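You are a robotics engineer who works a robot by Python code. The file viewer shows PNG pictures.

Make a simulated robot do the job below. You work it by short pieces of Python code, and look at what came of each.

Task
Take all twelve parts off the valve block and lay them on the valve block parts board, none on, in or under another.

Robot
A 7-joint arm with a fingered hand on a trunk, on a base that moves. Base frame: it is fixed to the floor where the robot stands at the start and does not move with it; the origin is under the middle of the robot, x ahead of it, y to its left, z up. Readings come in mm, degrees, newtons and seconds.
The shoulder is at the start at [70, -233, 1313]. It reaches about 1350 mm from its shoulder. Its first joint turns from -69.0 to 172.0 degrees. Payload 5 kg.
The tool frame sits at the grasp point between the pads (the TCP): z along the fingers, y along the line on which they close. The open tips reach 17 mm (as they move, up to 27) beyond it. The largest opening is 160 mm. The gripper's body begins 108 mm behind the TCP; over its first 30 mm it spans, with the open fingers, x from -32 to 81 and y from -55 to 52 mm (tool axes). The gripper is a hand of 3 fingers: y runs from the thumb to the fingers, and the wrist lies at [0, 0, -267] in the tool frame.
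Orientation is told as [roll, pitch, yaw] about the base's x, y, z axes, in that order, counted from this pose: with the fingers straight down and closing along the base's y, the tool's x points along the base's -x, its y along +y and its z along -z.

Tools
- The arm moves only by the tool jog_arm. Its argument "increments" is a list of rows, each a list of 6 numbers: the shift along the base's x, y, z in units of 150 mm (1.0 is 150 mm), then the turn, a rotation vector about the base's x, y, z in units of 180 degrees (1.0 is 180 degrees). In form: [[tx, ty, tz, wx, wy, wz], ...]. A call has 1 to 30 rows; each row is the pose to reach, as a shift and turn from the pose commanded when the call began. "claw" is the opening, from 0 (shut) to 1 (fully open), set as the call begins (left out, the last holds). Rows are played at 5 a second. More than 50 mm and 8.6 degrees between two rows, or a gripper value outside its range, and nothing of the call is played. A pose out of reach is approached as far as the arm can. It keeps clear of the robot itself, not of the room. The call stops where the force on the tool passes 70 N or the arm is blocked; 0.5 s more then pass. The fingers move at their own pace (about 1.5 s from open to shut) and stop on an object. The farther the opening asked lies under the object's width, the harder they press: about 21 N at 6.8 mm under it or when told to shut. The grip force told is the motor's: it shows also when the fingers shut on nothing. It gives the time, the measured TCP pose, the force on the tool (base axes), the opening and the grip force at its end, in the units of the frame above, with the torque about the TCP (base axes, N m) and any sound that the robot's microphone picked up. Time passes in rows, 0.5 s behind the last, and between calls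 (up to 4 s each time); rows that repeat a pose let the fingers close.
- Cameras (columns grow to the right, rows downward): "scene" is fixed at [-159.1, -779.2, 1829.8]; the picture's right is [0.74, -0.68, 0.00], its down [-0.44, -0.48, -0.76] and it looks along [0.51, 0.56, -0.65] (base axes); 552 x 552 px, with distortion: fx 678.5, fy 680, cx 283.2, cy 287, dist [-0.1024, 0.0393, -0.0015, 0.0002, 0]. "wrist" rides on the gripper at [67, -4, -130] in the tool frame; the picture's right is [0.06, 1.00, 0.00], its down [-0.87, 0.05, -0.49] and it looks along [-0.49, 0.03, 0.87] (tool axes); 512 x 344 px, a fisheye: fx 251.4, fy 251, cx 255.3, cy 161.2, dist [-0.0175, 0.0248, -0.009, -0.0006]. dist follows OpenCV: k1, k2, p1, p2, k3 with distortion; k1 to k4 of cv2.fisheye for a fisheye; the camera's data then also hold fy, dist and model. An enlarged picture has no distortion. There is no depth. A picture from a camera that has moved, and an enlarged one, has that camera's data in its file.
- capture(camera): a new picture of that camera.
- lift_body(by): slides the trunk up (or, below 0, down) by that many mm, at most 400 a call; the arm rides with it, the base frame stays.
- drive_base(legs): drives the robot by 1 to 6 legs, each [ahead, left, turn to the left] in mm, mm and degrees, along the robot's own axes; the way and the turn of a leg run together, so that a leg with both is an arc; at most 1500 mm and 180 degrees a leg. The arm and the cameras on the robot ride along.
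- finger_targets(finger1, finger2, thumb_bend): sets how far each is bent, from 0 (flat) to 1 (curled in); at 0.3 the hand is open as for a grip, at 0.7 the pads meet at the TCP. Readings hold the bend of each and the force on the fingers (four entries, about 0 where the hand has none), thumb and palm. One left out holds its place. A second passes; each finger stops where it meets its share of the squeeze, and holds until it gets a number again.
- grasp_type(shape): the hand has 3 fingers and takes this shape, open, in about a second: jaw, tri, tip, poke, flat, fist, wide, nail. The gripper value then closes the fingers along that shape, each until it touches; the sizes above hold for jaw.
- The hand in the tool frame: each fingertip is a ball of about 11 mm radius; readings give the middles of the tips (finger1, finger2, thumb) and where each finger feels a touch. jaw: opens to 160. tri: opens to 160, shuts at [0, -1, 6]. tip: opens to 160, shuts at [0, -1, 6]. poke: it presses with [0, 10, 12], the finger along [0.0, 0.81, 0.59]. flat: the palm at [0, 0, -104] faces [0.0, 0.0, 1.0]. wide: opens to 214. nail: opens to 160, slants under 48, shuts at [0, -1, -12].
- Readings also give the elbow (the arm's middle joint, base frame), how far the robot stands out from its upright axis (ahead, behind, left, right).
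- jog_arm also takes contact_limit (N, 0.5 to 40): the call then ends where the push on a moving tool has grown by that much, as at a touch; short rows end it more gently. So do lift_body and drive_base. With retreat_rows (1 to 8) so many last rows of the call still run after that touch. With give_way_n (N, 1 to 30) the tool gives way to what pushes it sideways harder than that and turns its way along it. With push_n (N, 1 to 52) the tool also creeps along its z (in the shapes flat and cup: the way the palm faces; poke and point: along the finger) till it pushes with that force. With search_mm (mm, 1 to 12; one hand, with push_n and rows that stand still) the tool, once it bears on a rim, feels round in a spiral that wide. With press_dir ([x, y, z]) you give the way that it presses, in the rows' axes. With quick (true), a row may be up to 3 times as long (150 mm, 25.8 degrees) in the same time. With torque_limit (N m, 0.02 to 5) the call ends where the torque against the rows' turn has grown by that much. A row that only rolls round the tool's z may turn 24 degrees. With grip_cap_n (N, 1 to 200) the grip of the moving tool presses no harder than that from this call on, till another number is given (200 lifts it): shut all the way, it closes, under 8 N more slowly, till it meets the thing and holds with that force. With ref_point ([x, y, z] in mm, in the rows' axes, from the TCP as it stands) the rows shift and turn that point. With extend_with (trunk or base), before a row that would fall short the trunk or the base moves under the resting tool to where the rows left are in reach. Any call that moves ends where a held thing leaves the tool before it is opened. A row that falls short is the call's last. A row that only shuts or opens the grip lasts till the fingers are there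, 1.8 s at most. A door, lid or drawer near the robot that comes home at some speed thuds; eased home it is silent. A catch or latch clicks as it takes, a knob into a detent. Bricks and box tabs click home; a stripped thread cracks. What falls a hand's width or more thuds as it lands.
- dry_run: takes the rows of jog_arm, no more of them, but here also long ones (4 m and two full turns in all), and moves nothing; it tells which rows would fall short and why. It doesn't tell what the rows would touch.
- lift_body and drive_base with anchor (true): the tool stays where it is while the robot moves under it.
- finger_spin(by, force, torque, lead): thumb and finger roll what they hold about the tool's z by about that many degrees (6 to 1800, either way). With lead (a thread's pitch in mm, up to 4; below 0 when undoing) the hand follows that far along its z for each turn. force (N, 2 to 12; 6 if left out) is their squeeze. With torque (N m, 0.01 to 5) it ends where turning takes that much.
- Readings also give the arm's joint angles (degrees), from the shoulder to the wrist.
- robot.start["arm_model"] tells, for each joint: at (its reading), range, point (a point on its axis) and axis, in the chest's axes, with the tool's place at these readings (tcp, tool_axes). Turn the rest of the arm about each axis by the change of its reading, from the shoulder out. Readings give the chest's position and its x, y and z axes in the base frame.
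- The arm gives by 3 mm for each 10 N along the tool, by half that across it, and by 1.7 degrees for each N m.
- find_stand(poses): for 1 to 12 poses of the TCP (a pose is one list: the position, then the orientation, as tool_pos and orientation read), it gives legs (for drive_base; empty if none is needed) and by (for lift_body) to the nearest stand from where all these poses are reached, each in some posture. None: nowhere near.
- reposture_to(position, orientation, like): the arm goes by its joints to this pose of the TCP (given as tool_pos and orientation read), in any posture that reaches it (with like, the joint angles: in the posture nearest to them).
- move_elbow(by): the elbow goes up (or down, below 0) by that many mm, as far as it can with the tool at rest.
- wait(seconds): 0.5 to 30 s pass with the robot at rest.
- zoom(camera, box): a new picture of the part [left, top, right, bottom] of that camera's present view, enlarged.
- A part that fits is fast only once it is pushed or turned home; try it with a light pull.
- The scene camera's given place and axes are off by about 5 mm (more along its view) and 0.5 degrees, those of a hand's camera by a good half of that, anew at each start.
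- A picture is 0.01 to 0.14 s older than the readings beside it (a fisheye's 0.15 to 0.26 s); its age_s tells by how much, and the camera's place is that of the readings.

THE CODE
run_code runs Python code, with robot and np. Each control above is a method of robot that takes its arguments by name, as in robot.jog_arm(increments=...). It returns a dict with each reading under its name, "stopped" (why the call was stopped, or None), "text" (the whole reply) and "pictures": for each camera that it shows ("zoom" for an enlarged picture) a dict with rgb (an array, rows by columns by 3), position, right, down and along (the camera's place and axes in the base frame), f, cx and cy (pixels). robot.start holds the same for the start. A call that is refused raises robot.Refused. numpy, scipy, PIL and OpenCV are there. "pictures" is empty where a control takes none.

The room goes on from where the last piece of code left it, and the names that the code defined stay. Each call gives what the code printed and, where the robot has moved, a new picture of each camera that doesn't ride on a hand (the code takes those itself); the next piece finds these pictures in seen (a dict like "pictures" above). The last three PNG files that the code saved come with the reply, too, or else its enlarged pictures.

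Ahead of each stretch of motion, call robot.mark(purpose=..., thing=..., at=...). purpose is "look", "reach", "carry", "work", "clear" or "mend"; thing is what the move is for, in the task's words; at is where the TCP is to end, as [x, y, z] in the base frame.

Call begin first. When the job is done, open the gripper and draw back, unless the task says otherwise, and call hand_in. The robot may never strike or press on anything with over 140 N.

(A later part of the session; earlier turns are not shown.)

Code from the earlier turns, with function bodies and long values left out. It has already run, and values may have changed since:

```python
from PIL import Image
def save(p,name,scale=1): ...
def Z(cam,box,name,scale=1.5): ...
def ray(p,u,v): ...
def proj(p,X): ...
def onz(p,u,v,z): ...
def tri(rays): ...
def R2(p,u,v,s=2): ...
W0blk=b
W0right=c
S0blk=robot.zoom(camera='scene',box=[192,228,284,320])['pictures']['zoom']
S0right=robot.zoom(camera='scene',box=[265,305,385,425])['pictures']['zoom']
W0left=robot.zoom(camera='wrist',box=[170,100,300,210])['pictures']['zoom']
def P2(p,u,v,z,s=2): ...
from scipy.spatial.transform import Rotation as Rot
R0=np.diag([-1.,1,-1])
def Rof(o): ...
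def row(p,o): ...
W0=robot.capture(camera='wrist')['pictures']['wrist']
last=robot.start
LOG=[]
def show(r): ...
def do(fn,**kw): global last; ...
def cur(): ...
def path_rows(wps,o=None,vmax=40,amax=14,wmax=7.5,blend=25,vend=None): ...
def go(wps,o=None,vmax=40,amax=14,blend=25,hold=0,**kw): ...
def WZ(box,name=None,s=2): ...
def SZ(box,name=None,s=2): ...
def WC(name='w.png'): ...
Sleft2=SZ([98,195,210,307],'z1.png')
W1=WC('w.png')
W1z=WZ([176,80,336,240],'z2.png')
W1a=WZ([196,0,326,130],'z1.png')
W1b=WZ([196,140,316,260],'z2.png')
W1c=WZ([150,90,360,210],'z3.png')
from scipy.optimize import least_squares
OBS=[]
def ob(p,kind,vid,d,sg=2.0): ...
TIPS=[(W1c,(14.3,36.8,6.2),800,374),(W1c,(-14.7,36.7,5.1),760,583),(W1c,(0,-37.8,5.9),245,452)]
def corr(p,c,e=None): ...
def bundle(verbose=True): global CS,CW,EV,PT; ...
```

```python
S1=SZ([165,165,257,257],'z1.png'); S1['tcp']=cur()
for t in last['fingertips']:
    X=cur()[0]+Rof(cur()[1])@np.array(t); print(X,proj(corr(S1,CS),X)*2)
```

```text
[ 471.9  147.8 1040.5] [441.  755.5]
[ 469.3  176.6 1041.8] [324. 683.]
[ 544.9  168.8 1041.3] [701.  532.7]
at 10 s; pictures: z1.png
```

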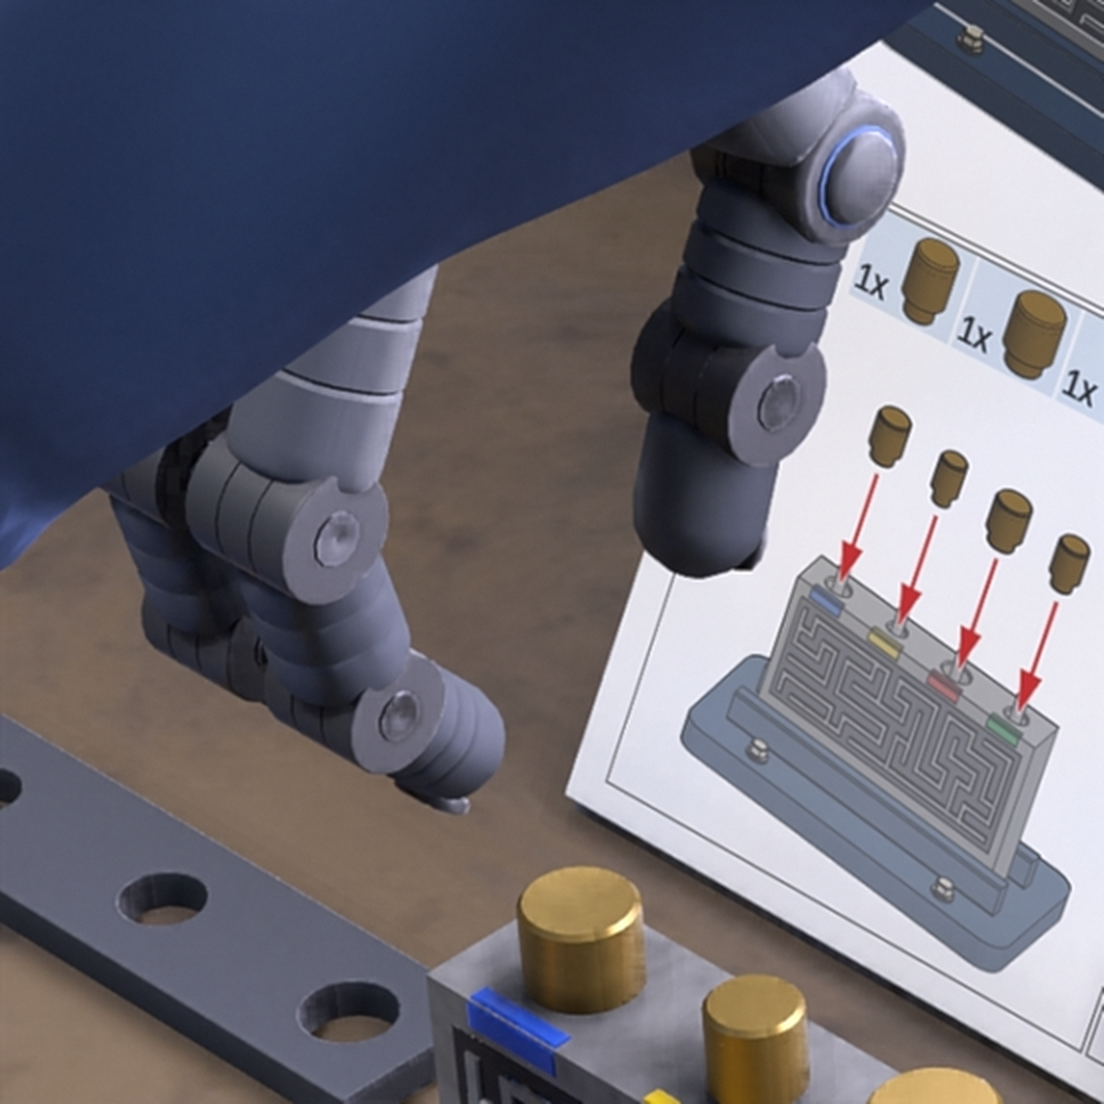

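```python
import inspect
STIPS=[(S1,(14.3,36.8,5.8),443,736),(S1,(0,-37.8,5.8),699,512)]
LEN=[('F0','F3',165),('B0','B3',165),('R0','R3',165),('Pb','Pg',132)]
ZFIX=[]
def bundle(verbose=True,only=None):
    global CW,CS,PT,EV
    names=sorted({o[3] for o in OBS}); vids=sorted({o[2] for o in OBS if o[1]=='w'})
    X0=[]
    for n in names:
        rs=[ray(o[0],o[4],o[5]) for o in OBS if o[3]==n]
        X0.append(PT[n] if n in PT else tri(rs)[0])
    nv=len(vids)
    def unpack(x): return x[:6],x[6:12],dict(zip(vids,x[12:12+6*nv].reshape(-1,6))),dict(zip(names,x[12+6*nv:].reshape(-1,3)))
    def res(x):
        cw,cs,ev,P=unpack(x); r=[]; cache={}
        for p,k,vid,n,u,v,sg in OBS:
            if id(p) not in cache: cache[id(p)]=corr(p,cw,ev[vid]) if k=='w' else corr(p,cs)
            r+=list((proj(cache[id(p)],P[n])-[u,v])/sg)
        for p,t,u,v in TIPS:
            X=p['tcp'][0]+Rof(p['tcp'][1])@np.array(t)
            r+=list((proj(corr(p,cw),X)-[u/2-.25,v/2-.25])/4)
        for p,t,u,v in STIPS:
            X=p['tcp'][0]+Rof(p['tcp'][1])@np.array(t)
            r+=list((proj(corr(p,cs),X)-[u/2-.25,v/2-.25])/2.5)
        r+=list(cw/[2.5,2.5,3,.3,.3,.3])+list(cs/[5,5,8,.5,.5,.5])
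        for e in ev.values(): r+=list(e/[.4,.4,.4,.12,.12,.12])
        for g in (['F0','F1','F2','F3','f1','f2','f3'],['B0','B1','B2','B3','k1','k2','k3'],['R0','R1','R2','R3'],['Pb','Py','Pr','Pg'],['c1','c2','c3','c4']):
            for n in g[1:]: r.append((P[n][2]-P[g[0]][2])/0.1)
        for g in (['F0','F1','F2','F3'],['B0','B1','B2','B3'],['R0','R1','R2','R3'],['Pb','Py','Pr','Pg']):
            for i in (1,2): r+=list((P[g[i-1]]+P[g[i+1]]-2*P[g[i]])[:2]/0.2)
        for n,j,val,sg in ZFIX: r.append((P[n][j]-val)/sg)
        return np.array(r)
    s=least_squares(res,np.r_[np.zeros(12+6*nv),np.ravel(X0)])
    CW,CS,EV,PT=unpack(s.x)
    cov=np.linalg.inv(s.jac.T@s.jac); sd=np.sqrt(np.diag(cov))
    if verbose:
        with np.printoptions(precision=2):
            print('rms',np.sqrt(np.mean(s.fun**2)),'CW',CW,'CS',CS); print(EV)
            r=s.fun
            for i,o in enumerate(OBS):
                if np.hypot(r[2*i],r[2*i+1])>2.2: print('big',o[2],o[3],r[2*i:2*i+2])
            print('tips',r[2*len(OBS):2*len(OBS)+2*len(TIPS)+2*len(STIPS)])
        for i,n in enumerate(names):
            if n[0] in 'PRFB' or n=='c1' or (only and n in only): print(n,PT[n],sd[12+6*nv+3*i:15+6*nv+3*i])
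        print([round(float(np.linalg.norm(PT[a]-PT[b])),1) for a,b,_ in LEN])
bundle()
```

```text
rms 0.44533055270177363 CW [-0.53  4.93  1.34 -0.31 -0.25 -0.1 ] CS [-1.24  0.65  1.98  0.08  0.    0.45]
{0: array([-0.03, -0.02,  0.13, -0.06, -0.04, -0.04]), 1: array([-0.02, -0.1 , -0.31, -0.02,  0.02,  0.04])}
tips [ 0.57  1.59  0.84  0.07 -1.6   0.53 -0.25  0.35  0.47  0.84]
B0 [538.1 286.  871.9] [0.6 0.7 1.1]
B1 [533.5 340.8 871.9] [0.6 0.7 1.1]
B2 [528.9 395.7 871.9] [0.7 0.8 1.1]
B3 [524.3 450.5 871.9] [0.8 0.9 1.1]
F0 [438.1 277.6 877.1] [0.6 0.6 1. ]
F1 [433.5 332.4 877.1] [0.6 0.6 1. ]
F2 [429.  387.2 877.1] [0.7 0.7 1. ]
F3 [424.4 442.1 877.1] [0.8 0.8 1. ]
Pb [508.5 163.9 979.7] [0.5 0.7 0.9]
Pg [519.   31.5 979.7] [0.8 1.  0.9]
Pr [515.5  75.6 979.7] [0.7 0.8 0.9]
Py [512.  119.7 979.7] [0.6 0.7 0.9]
R0 [499.2 -88.8 867.6] [1.2 1.3 1.5]
R1 [ 503.8 -143.8  867.6] [1.3 1.4 1.5]
R2 [ 508.4 -198.8  867.6] [1.4 1.5 1.5]
R3 [ 513.  -253.8  867.6] [1.6 1.6 1.6]
c1 [488.5 184.4 963.2] [0.5 0.7 0.9]
[165.1, 165.1, 165.6, 132.8]
at 10 s; pictures: none, as the robot has not moved
```

```python
def camM(p): return np.array([p['right'],p['down'],p['along']]).T
Rs=Rof(robot.start['orientation']); ps=np.array(robot.start['tool_pos'])
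CAMR=Rs.T@camM(W0); CAMT=Rs.T@(W0['position']-ps)
def tcp_of(p):
    R=camM(p)@CAMR.T; U,_,V=np.linalg.svd(R); R=U@V
    return p['position']-R@CAMT, Rot.from_matrix(R@R0.T).as_euler('xyz',degrees=True)
with np.printoptions(precision=2):
    print(CAMT,CAMR)
    for p in (W1,W1z,W1a,W1b,W1c): print(tcp_of(p))
r=robot.capture(camera='wrist'); print(r['text'])
```

```text
[  67.03   -3.1  -129.68] [[ 0.06 -0.87 -0.49]
 [ 1.    0.05  0.03]
 [-0.   -0.49  0.87]]
(array([ 507.49,  164.19, 1047.1 ]), array([-0.18, -0.25, 95.12]))
(array([ 507.49,  164.19, 1047.1 ]), array([-0.18, -0.25, 95.12]))
(array([ 507.49,  164.19, 1047.1 ]), array([-0.18, -0.25, 95.12]))
(array([ 507.49,  164.19, 1047.1 ]), array([-0.18, -0.25, 95.12]))
(array([ 507.49,  164.19, 1047.1 ]), array([-0.18, -0.25, 95.12]))
taken
at 10 s; pictures: none, as the robot has not moved
```

```python
YAW=94.7
ty=Rof((0,0,YAW))[:,1]; tx=Rof((0,0,YAW))[:,0]
G=PT['Pb']-2*ty; G[2]=982
robot.mark(purpose='reach',thing='blue plug',at=list(map(float,G)))
go([G],o=(0,0,YAW),vmax=25,amax=8,claw=0.27)
W2=WZ([176,60,336,220],'z2.png'); S2=SZ([170,195,262,287],'z1.png'); S2['tcp']=cur()
for t in last['fingertips']:
    X=cur()[0]+Rof(cur()[1])@np.array(t); print(X,proj(corr(S2,CS),X)*2,proj(corr(W2,CW),X)*2)
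print(proj(corr(W2,CW),PT['Pb'])*2,proj(corr(W2,CW),PT['c1'])*2,proj(corr(W2,CW),PT['c2'])*2)
```

```text
t 11.0 pos [509.8, 165.9, 981.3] ori [0.3, -0.1, 94.6] F [0.5, 0.2, 0.3] T [-0.03, -0.01, 0.01] open 42.7 grip 0.0 stopped None
  tips [[15.2, 32.5, 5.9], [-14.7, 31.7, 5.9], [0.1, -33.4, 5.1]] ff [0.0, 0.0, 0.0, 0.1, 0.1, 0.0] J [110.9, 24.0, -109.8, 132.8, -69.4, 6.8, 11.7]
  > joints allow a turn about the tool's z of: [160.0, -180.0]
[478.6 148.2 975.5] [441.6 671.2] [865.2 384.6]
[477.  178.  975.6] [328.8 599.1] [806.7 649.3]
[543.1 168.5 976. ] [656.7 467.2] [195.2 489. ]
[540.3 507.4] [678.6 631.8] [370.9 617.1]
at 11 s; pictures: scene, z2.png, z1.png
```

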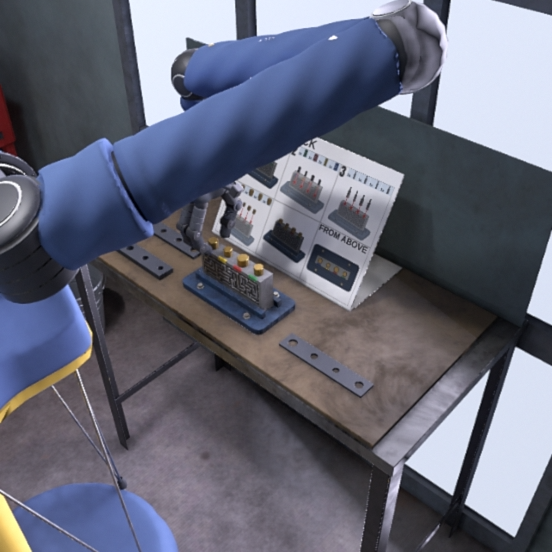

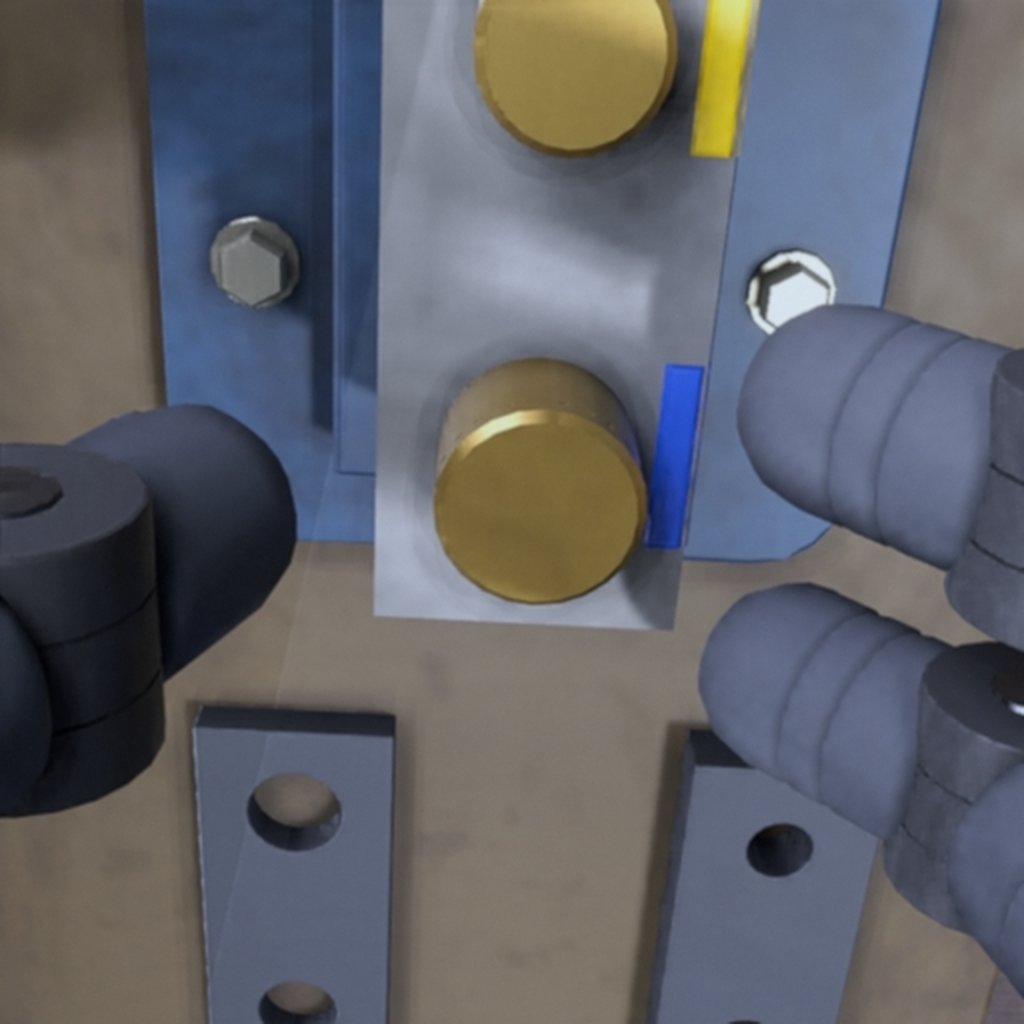

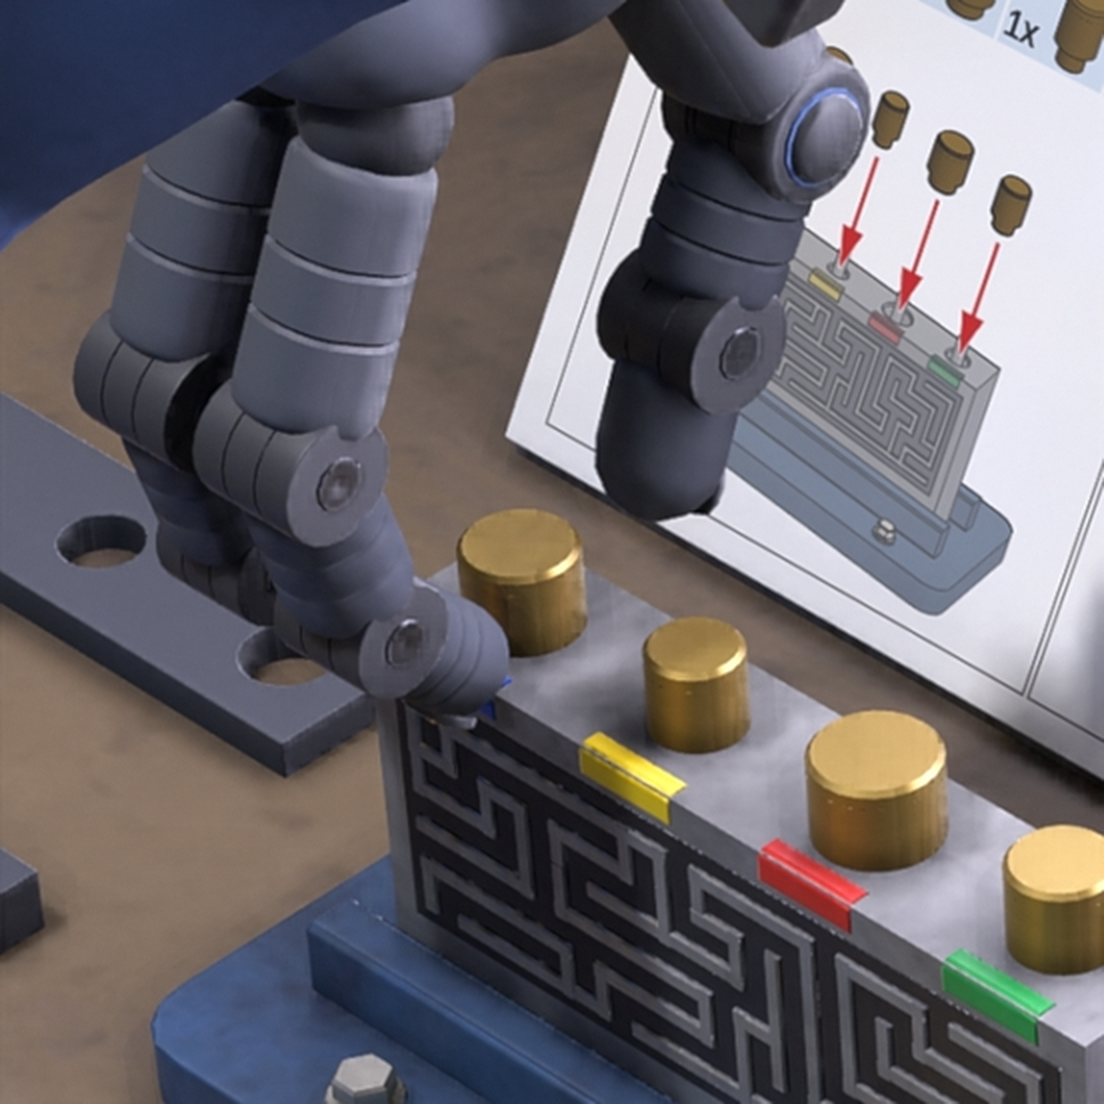

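```python
print(tcp_of(W2))
do(robot.jog_arm,increments=[[0,0,0,0,0,0]],claw=0.0,grip_cap_n=15)
W3=WZ([176,60,336,220],'z2.png'); S3=SZ([170,195,262,287],'z1.png')
```

```text
(array([511.4, 167.3, 982. ]), array([ 0.3,  0.1, 94.7]))
t 12.7 pos [510.8, 166.7, 983.4] ori [0.3, -0.1, 94.6] F [0.1, 0.2, 0.9] T [0.01, -0.01, 0.01] open 11.5 grip 1.6 stopped None
  tips [[15.4, 20.6, 7.3], [-15.2, 14.1, 5.7], [-0.3, -18.0, 5.1]] ff [0.3, 0.6, 0.0, 0.0, 0.9, 0.1] J [110.9, 24.0, -109.8, 132.8, -69.4, 6.8, 11.7]
  > mean force: [0.27, -0.16, 0.26]
  > touch: [-, [-7.3, 9.4, 6.4], [2.5, -6.6, 6.2]]
  > joints allow a turn about the tool's z of: [160.0, -180.0]
at 13 s; pictures: scene, z2.png, z1.png
```

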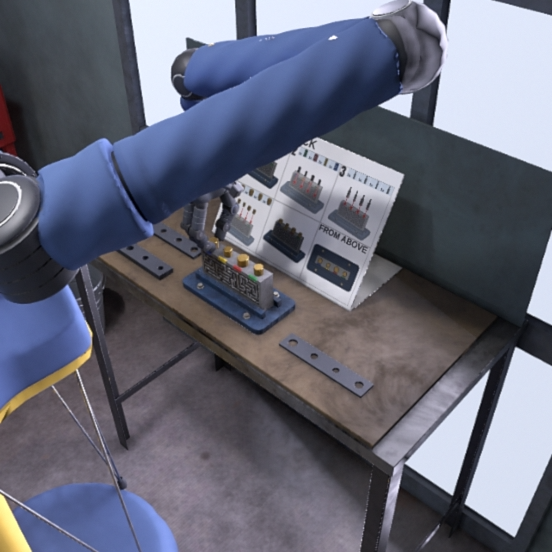

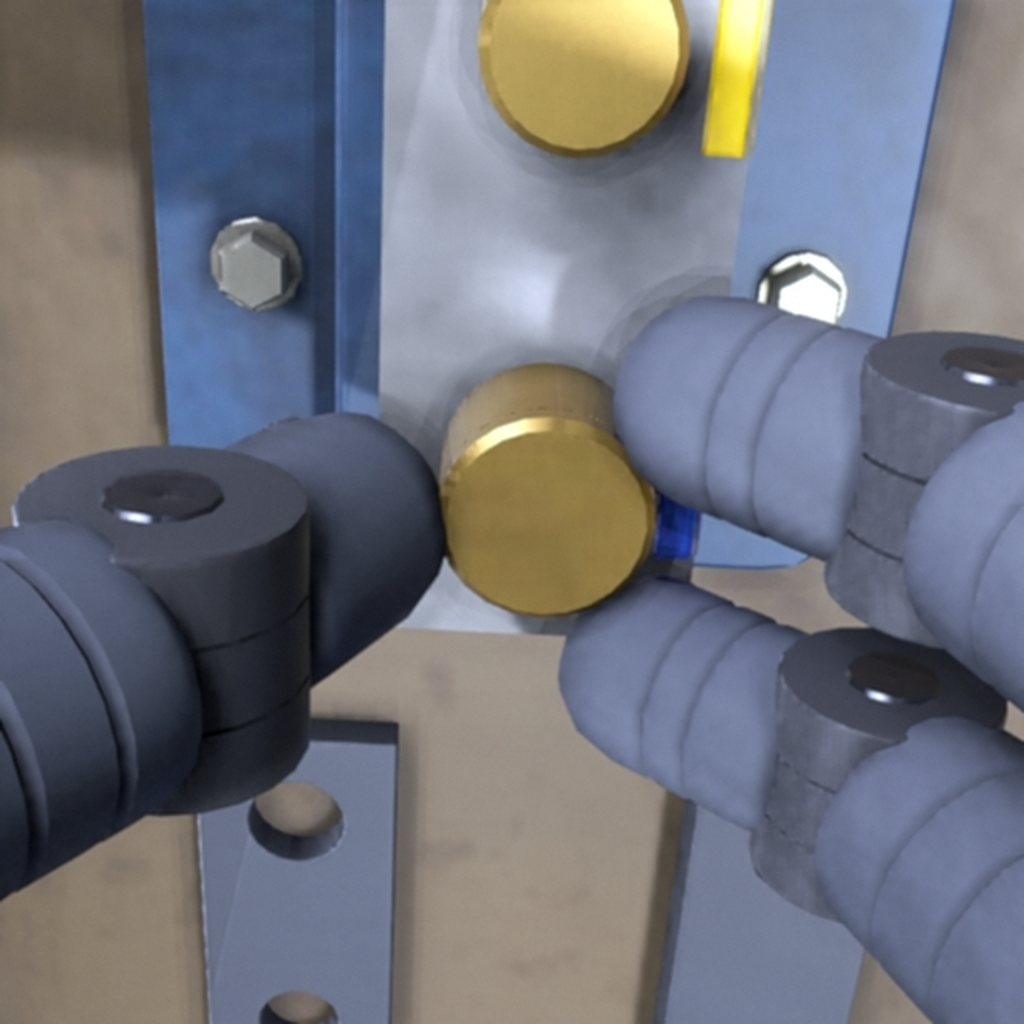

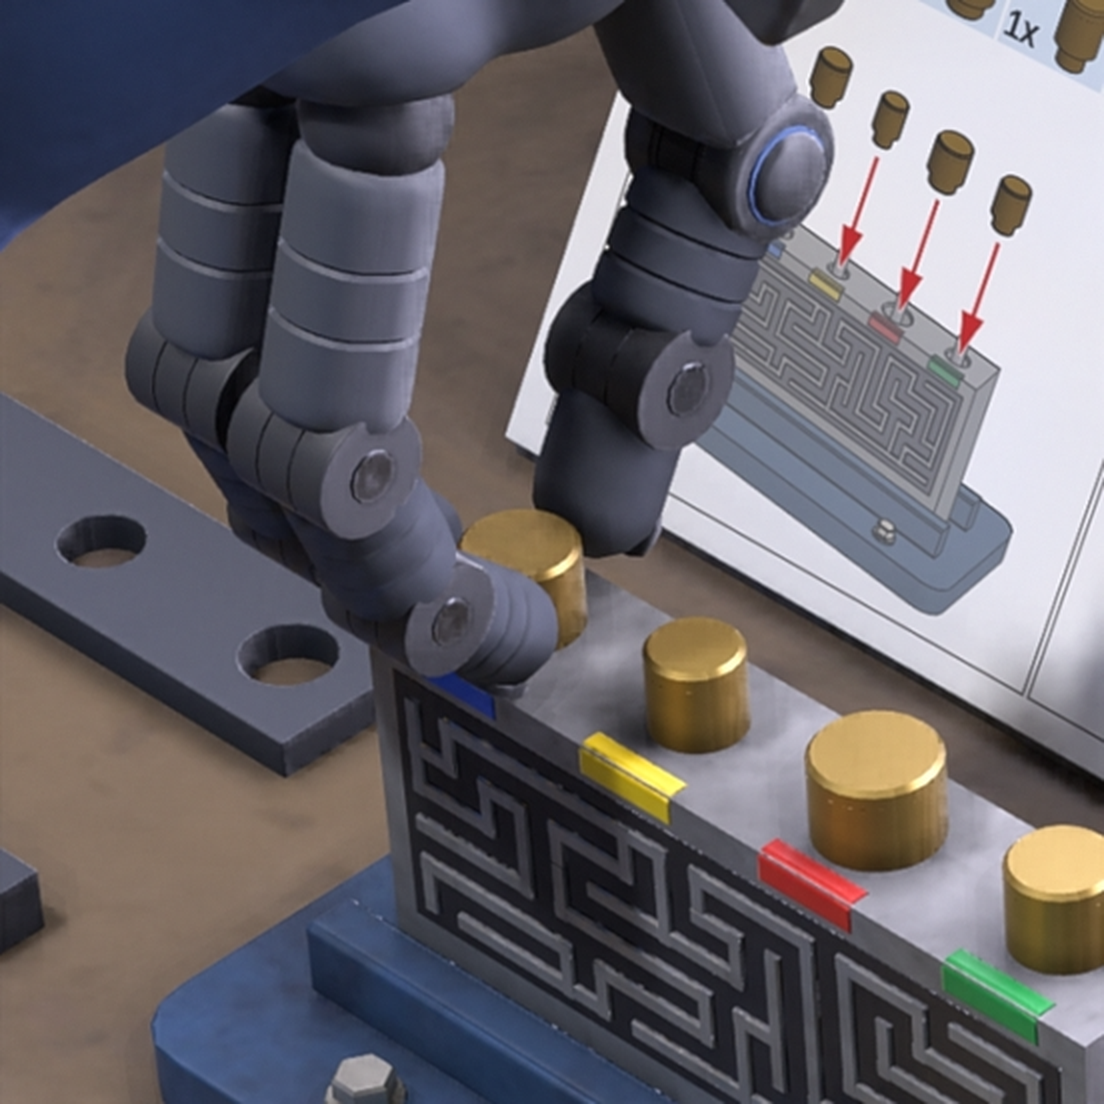

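```python
do(robot.wait,seconds=0.5)
W3=WZ([176,60,336,220],'z2.png'); print(tcp_of(W3))
```

```text
t 13.2 pos [511.1, 166.9, 982.9] ori [0.3, -0.1, 94.6] F [0.7, 1.5, -0.4] T [0.03, -0.04, -0.03] open 11.8 grip 10.6 stopped None
  tips [[14.8, 19.2, 6.3], [-15.0, 13.0, 6.1], [0.0, -16.6, 5.2]] ff [2.5, 1.9, 0.0, 0.0, 5.6, 0.0] J [110.9, 24.0, -109.8, 132.8, -69.3, 6.8, 11.7]
  > mean force: [0.46, 1.14, 0.18]
  > touch: [[9.8, 13.2, 6.6], [-6.7, 8.0, 6.1], [1.6, -7.0, 6.6]]
(array([511.8, 167.3, 982.1]), array([ 0.2,  0. , 94.7]))
at 13 s; pictures: scene, z2.png
```

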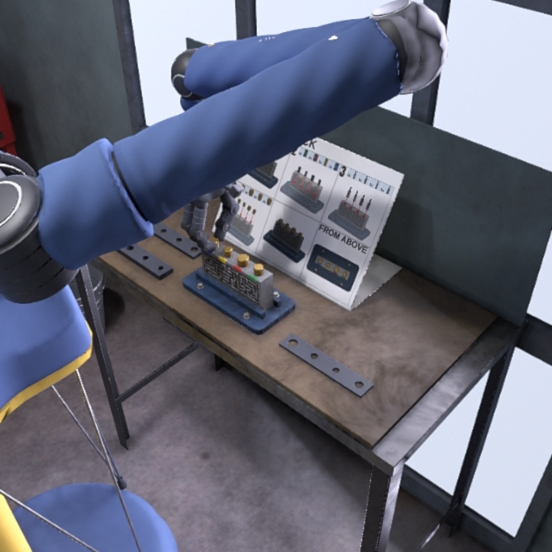

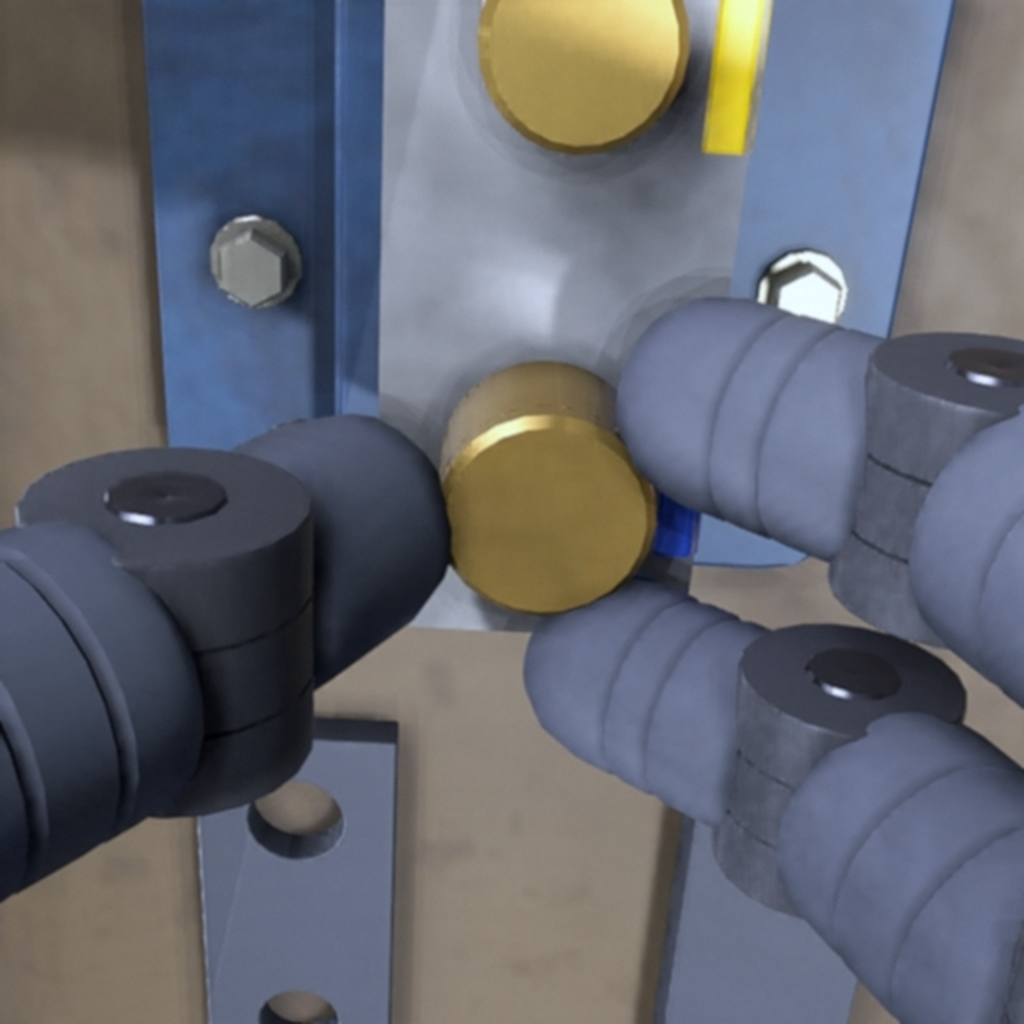

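```python
EST={'p':np.array([511.1,167.0,982.3]),'o':np.array([0.25,-0.05,94.65])}
def cur(): return EST['p'].copy(),EST['o'].copy()
def do(fn,**kw):
    global last
    r=fn(**kw); last=r; LOG.append(r); show(r)
    mp,mo=np.array(r['tool_pos'],float),np.array(r['orientation'],float)
    if 'increments' in kw:
        inc=np.array(kw['increments'][-1])
        EST['p']=EST['p']+150*inc[:3]
        EST['o']=Rot.from_matrix(Rot.from_rotvec(inc[3:]*np.pi).as_matrix()@Rof(EST['o'])@R0.T).as_euler('xyz',degrees=True)
    dp=mp-EST['p']
    if r['stopped'] or np.linalg.norm(dp)>4 or 'push_n' in kw:
        EST['p'],EST['o']=mp,mo
    elif np.linalg.norm(r['wrist_force'])<3:
        EST['p']=EST['p']+0.3*dp; EST['o']=EST['o']+0.3*(mo-EST['o'])
    print('  est',EST['p'],EST['o'],'meas-est',dp)
    return r
robot.mark(purpose='carry',thing='blue plug',at=[513,-254,886])
do(robot.jog_arm,increments=[[0,0,z/150,0,0,0] for z in (3,7,12,17,22,27,32)],contact_limit=12)
W4=WZ([176,60,336,220],'z2.png'); S4=SZ([170,185,262,277],'z1.png')
```

```text
t 15.1 pos [510.9, 165.7, 1012.9] ori [0.2, -0.1, 94.6] F [0.4, 0.0, -0.5] T [0.06, 0.0, 0.03] open 10.7 grip 14.6 stopped None
  tips [[15.2, 19.8, 6.1], [-14.5, 9.2, 5.0], [-0.3, -13.9, 4.1]] ff [10.4, 5.6, 0.1, 0.0, 12.1, 0.0] J [113.8, 24.7, -108.4, 133.3, -69.7, 10.3, 11.9]
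  > touch: [[9.6, 14.0, 6.2], [-7.8, 8.0, 6.1], [1.9, -5.6, 5.1]]
  > joints allow a turn about the tool's z of: [160.0, -180.0]
  > heard: pop
  est [ 511.   166.6 1013.9] [ 0.2 -0.1 94.6] meas-est [-0.2 -1.3 -1.4]
at 15 s; pictures: scene, z2.png, z1.png
```

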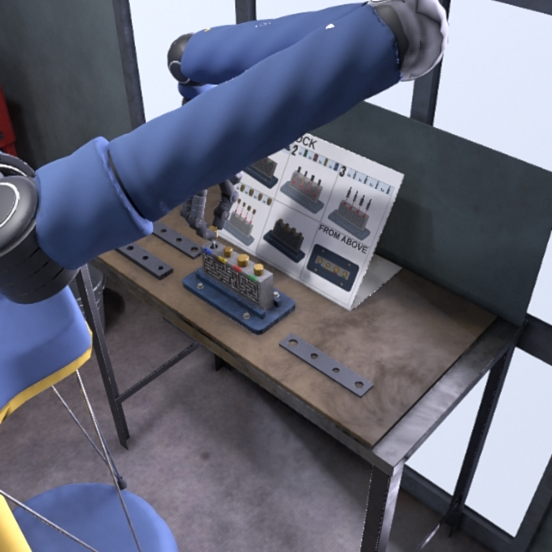

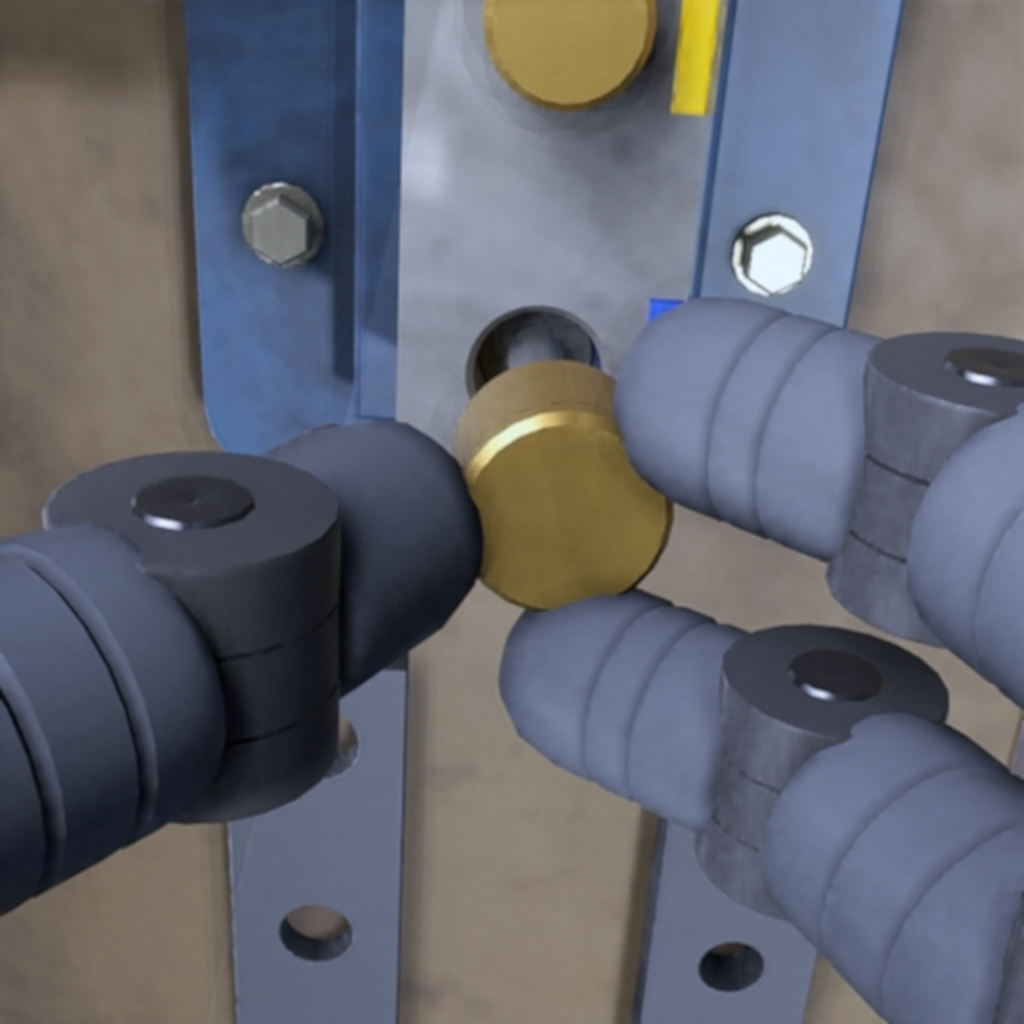

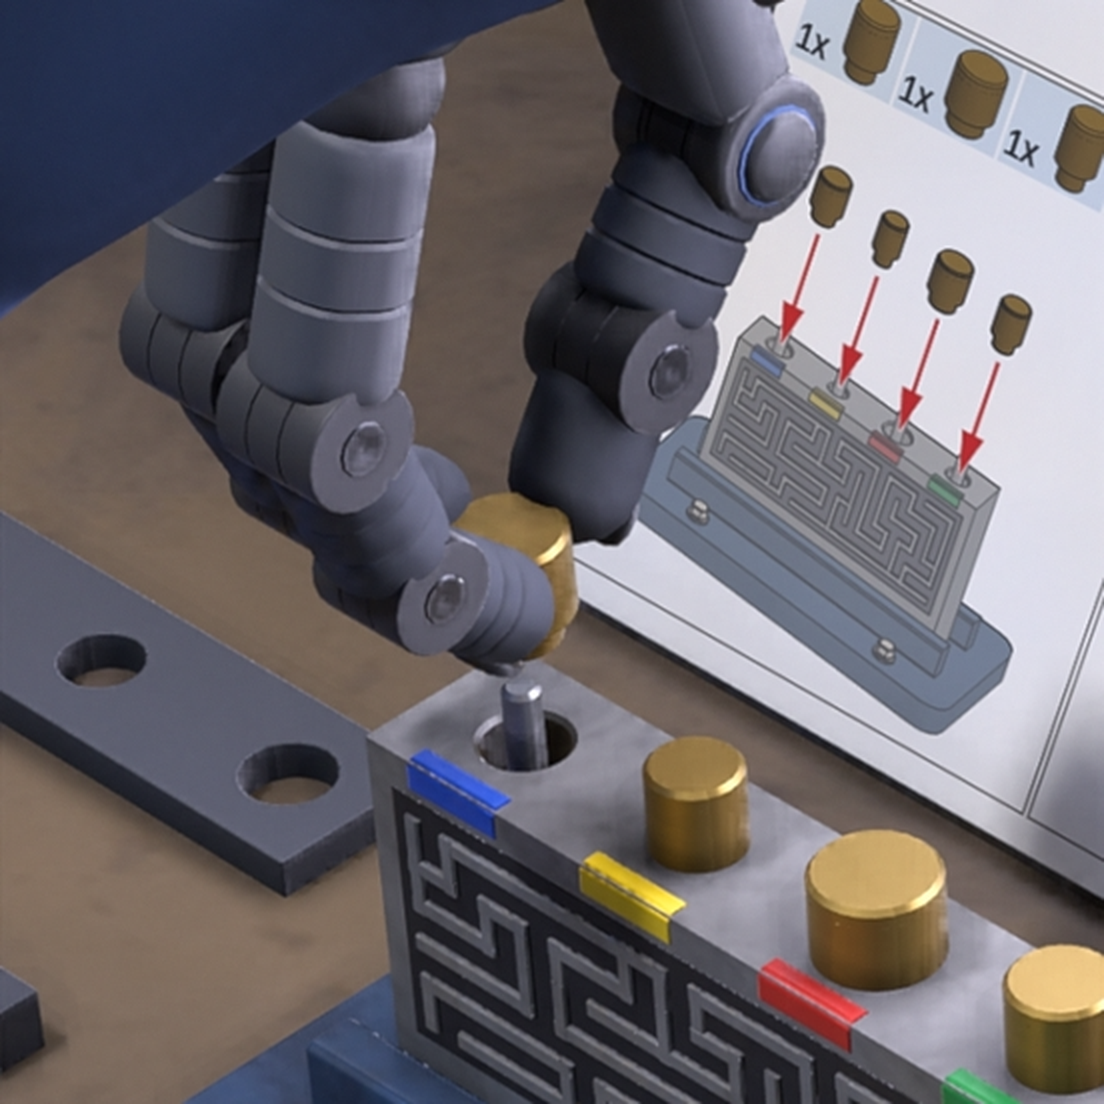

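```python
T=PT['R3']-3.5*tx-3*ty; T[2]=908
go([(512,130,1030),(514,-60,1025),T+[0,0,35],T],o=(0,0,YAW),blend=60)
W5=WZ([196,70,316,190],'z2.png'); S5=SZ([315,335,407,427],'z1.png'); print(tcp_of(W5))
W5w=WC()
```

```text
t 18.3 pos [513.5, -251.9, 909.3] ori [0.3, 0.0, 94.6] F [0.3, -0.4, -0.2] T [0.02, 0.03, 0.02] open 9.1 grip 10.2 stopped None
  tips [[14.9, 18.7, 6.3], [-14.6, 11.1, 6.1], [-0.3, -14.6, 4.4]] ff [9.2, 4.0, 0.0, 0.1, 9.3, 0.0] J [116.9, 72.2, -128.6, 129.2, -75.5, -2.0, -41.0]
  > touch: [[10.2, 12.7, 7.4], [-6.9, 7.8, 6.2], [2.2, -6.5, 5.5]]
  > joints allow a turn about the tool's z of: [210.0, -130.0]
  est [ 515.  -250.6  908.4] [ 0.1  0.  94.7] meas-est [-2.2 -1.8  1.3]
(array([ 515. , -251.9,  910.1]), array([ 0.3,  0. , 94.7]))
at 18 s; pictures: scene, z2.png, z1.png, w.png
```

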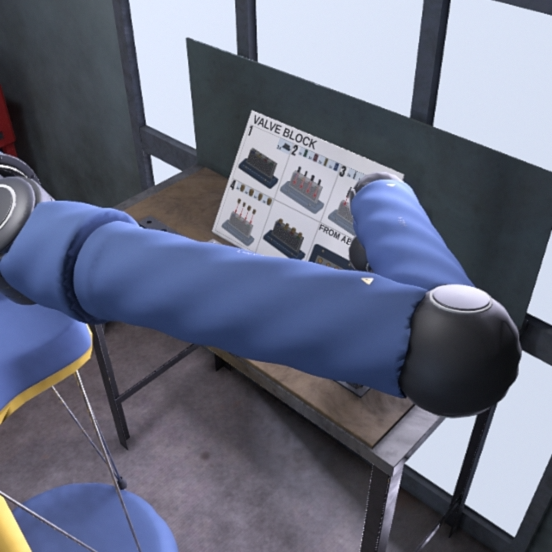

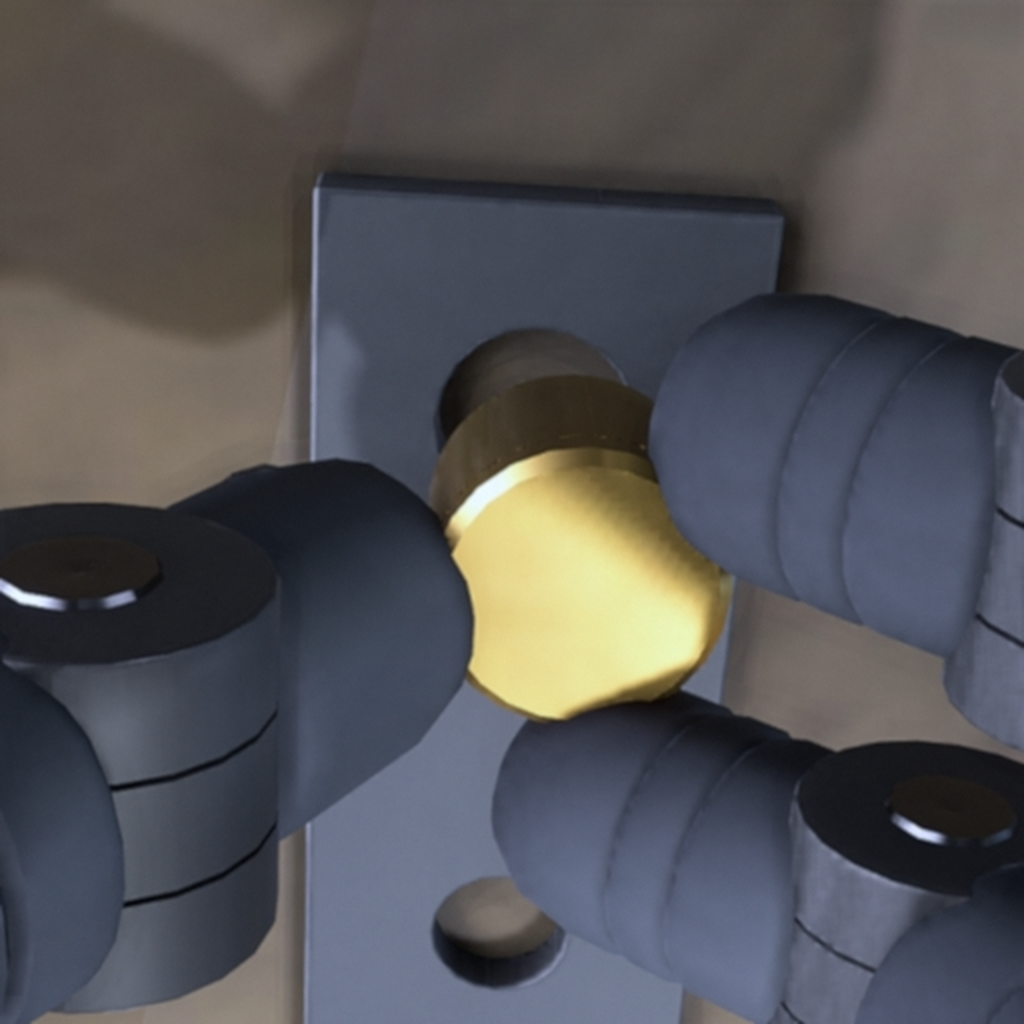

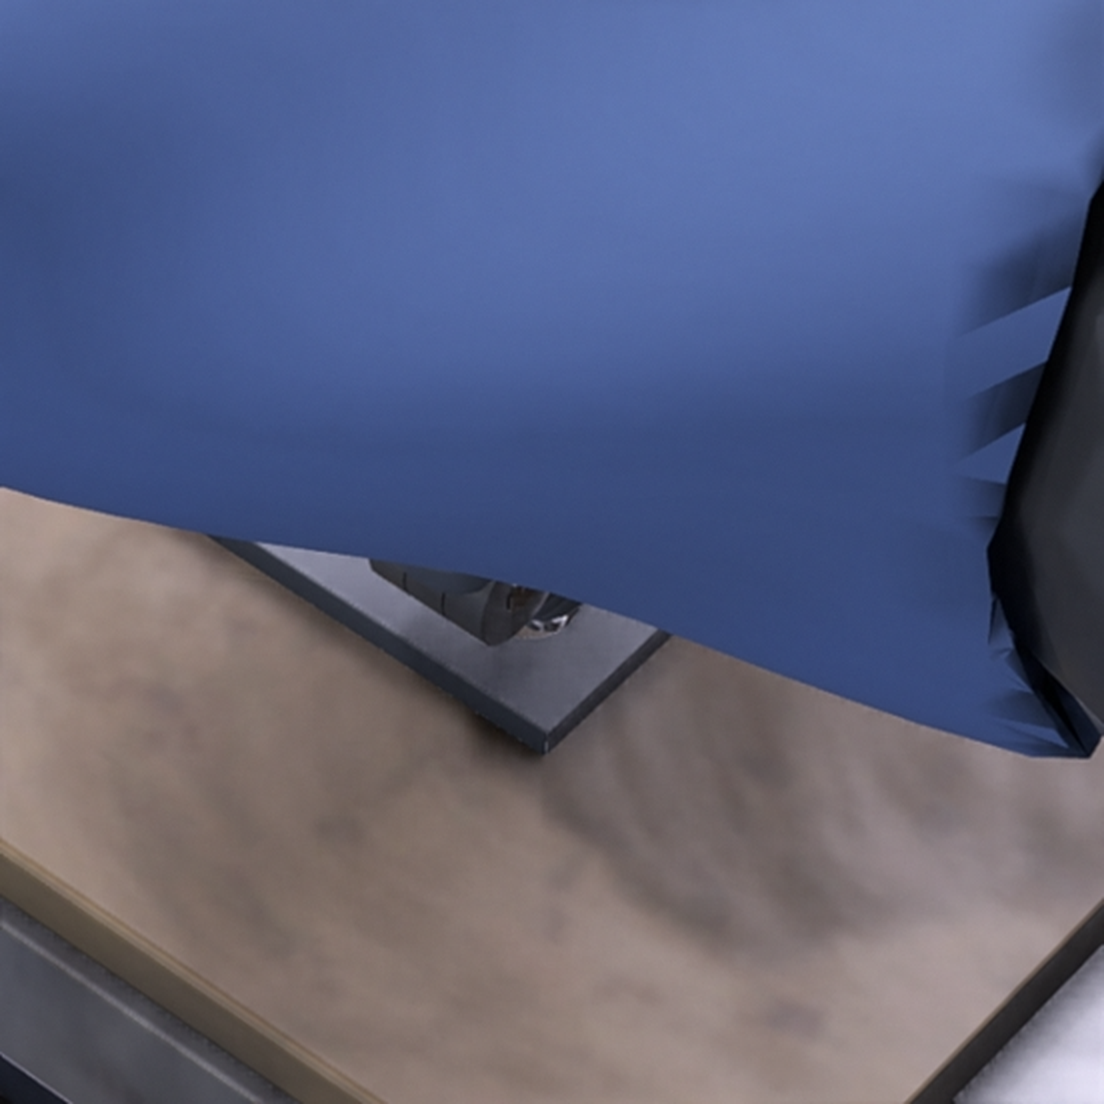

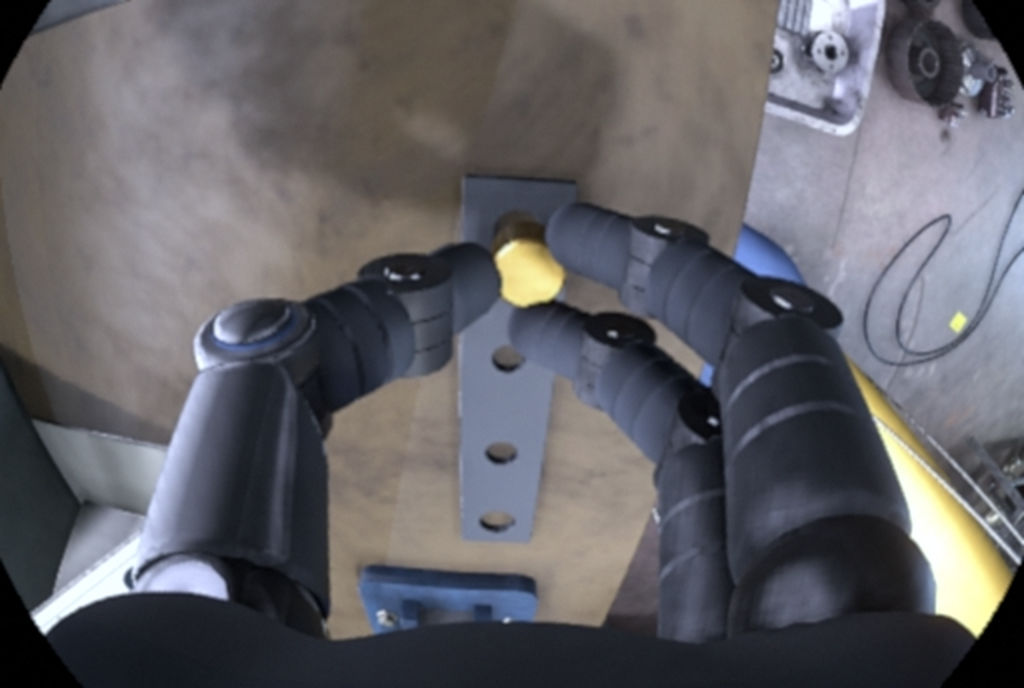

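```python
from PIL import ImageDraw
def circ(c,r,n=(0,0,1),N=72):
    n=np.array(n,float); n/=np.linalg.norm(n); a=np.cross(n,[1,0,0]); a/=np.linalg.norm(a); b=np.cross(n,a)
    t=np.linspace(0,2*np.pi,N); return np.array(c)+r*(np.outer(np.cos(t),a)+np.outer(np.sin(t),b))
def overlay(p,C,items,name,s=2,gain=1.0):
    q=corr(p,C); im=Image.fromarray(np.clip(255*(p['rgb']/255.)**(1/gain),0,255).astype(np.uint8)); im=im.resize((im.width*s,im.height*s),Image.LANCZOS); d=ImageDraw.Draw(im)
    for pts,col in items:
        for X in np.atleast_2d(pts):
            u,v=(proj(q,X)+.5)*s-.5; d.ellipse([u-1.3,v-1.3,u+1.3,v+1.3],fill=col)
    im.save(name)
W5b=WZ([196,160,316,280],'z1.png')
overlay(W5,CW,[(circ(PT['R3'],9),'red'),(circ(PT['R2'],7),'red')],'z2.png',gain=1.5)
overlay(W5b,CW,[(circ(PT['R1'],8),'red'),(circ(PT['R2'],7),'red'),(circ(PT['R0'],10),'red')],'z1.png',gain=1.5)
```

```text
at 18 s; pictures: z2.png, z1.png
```

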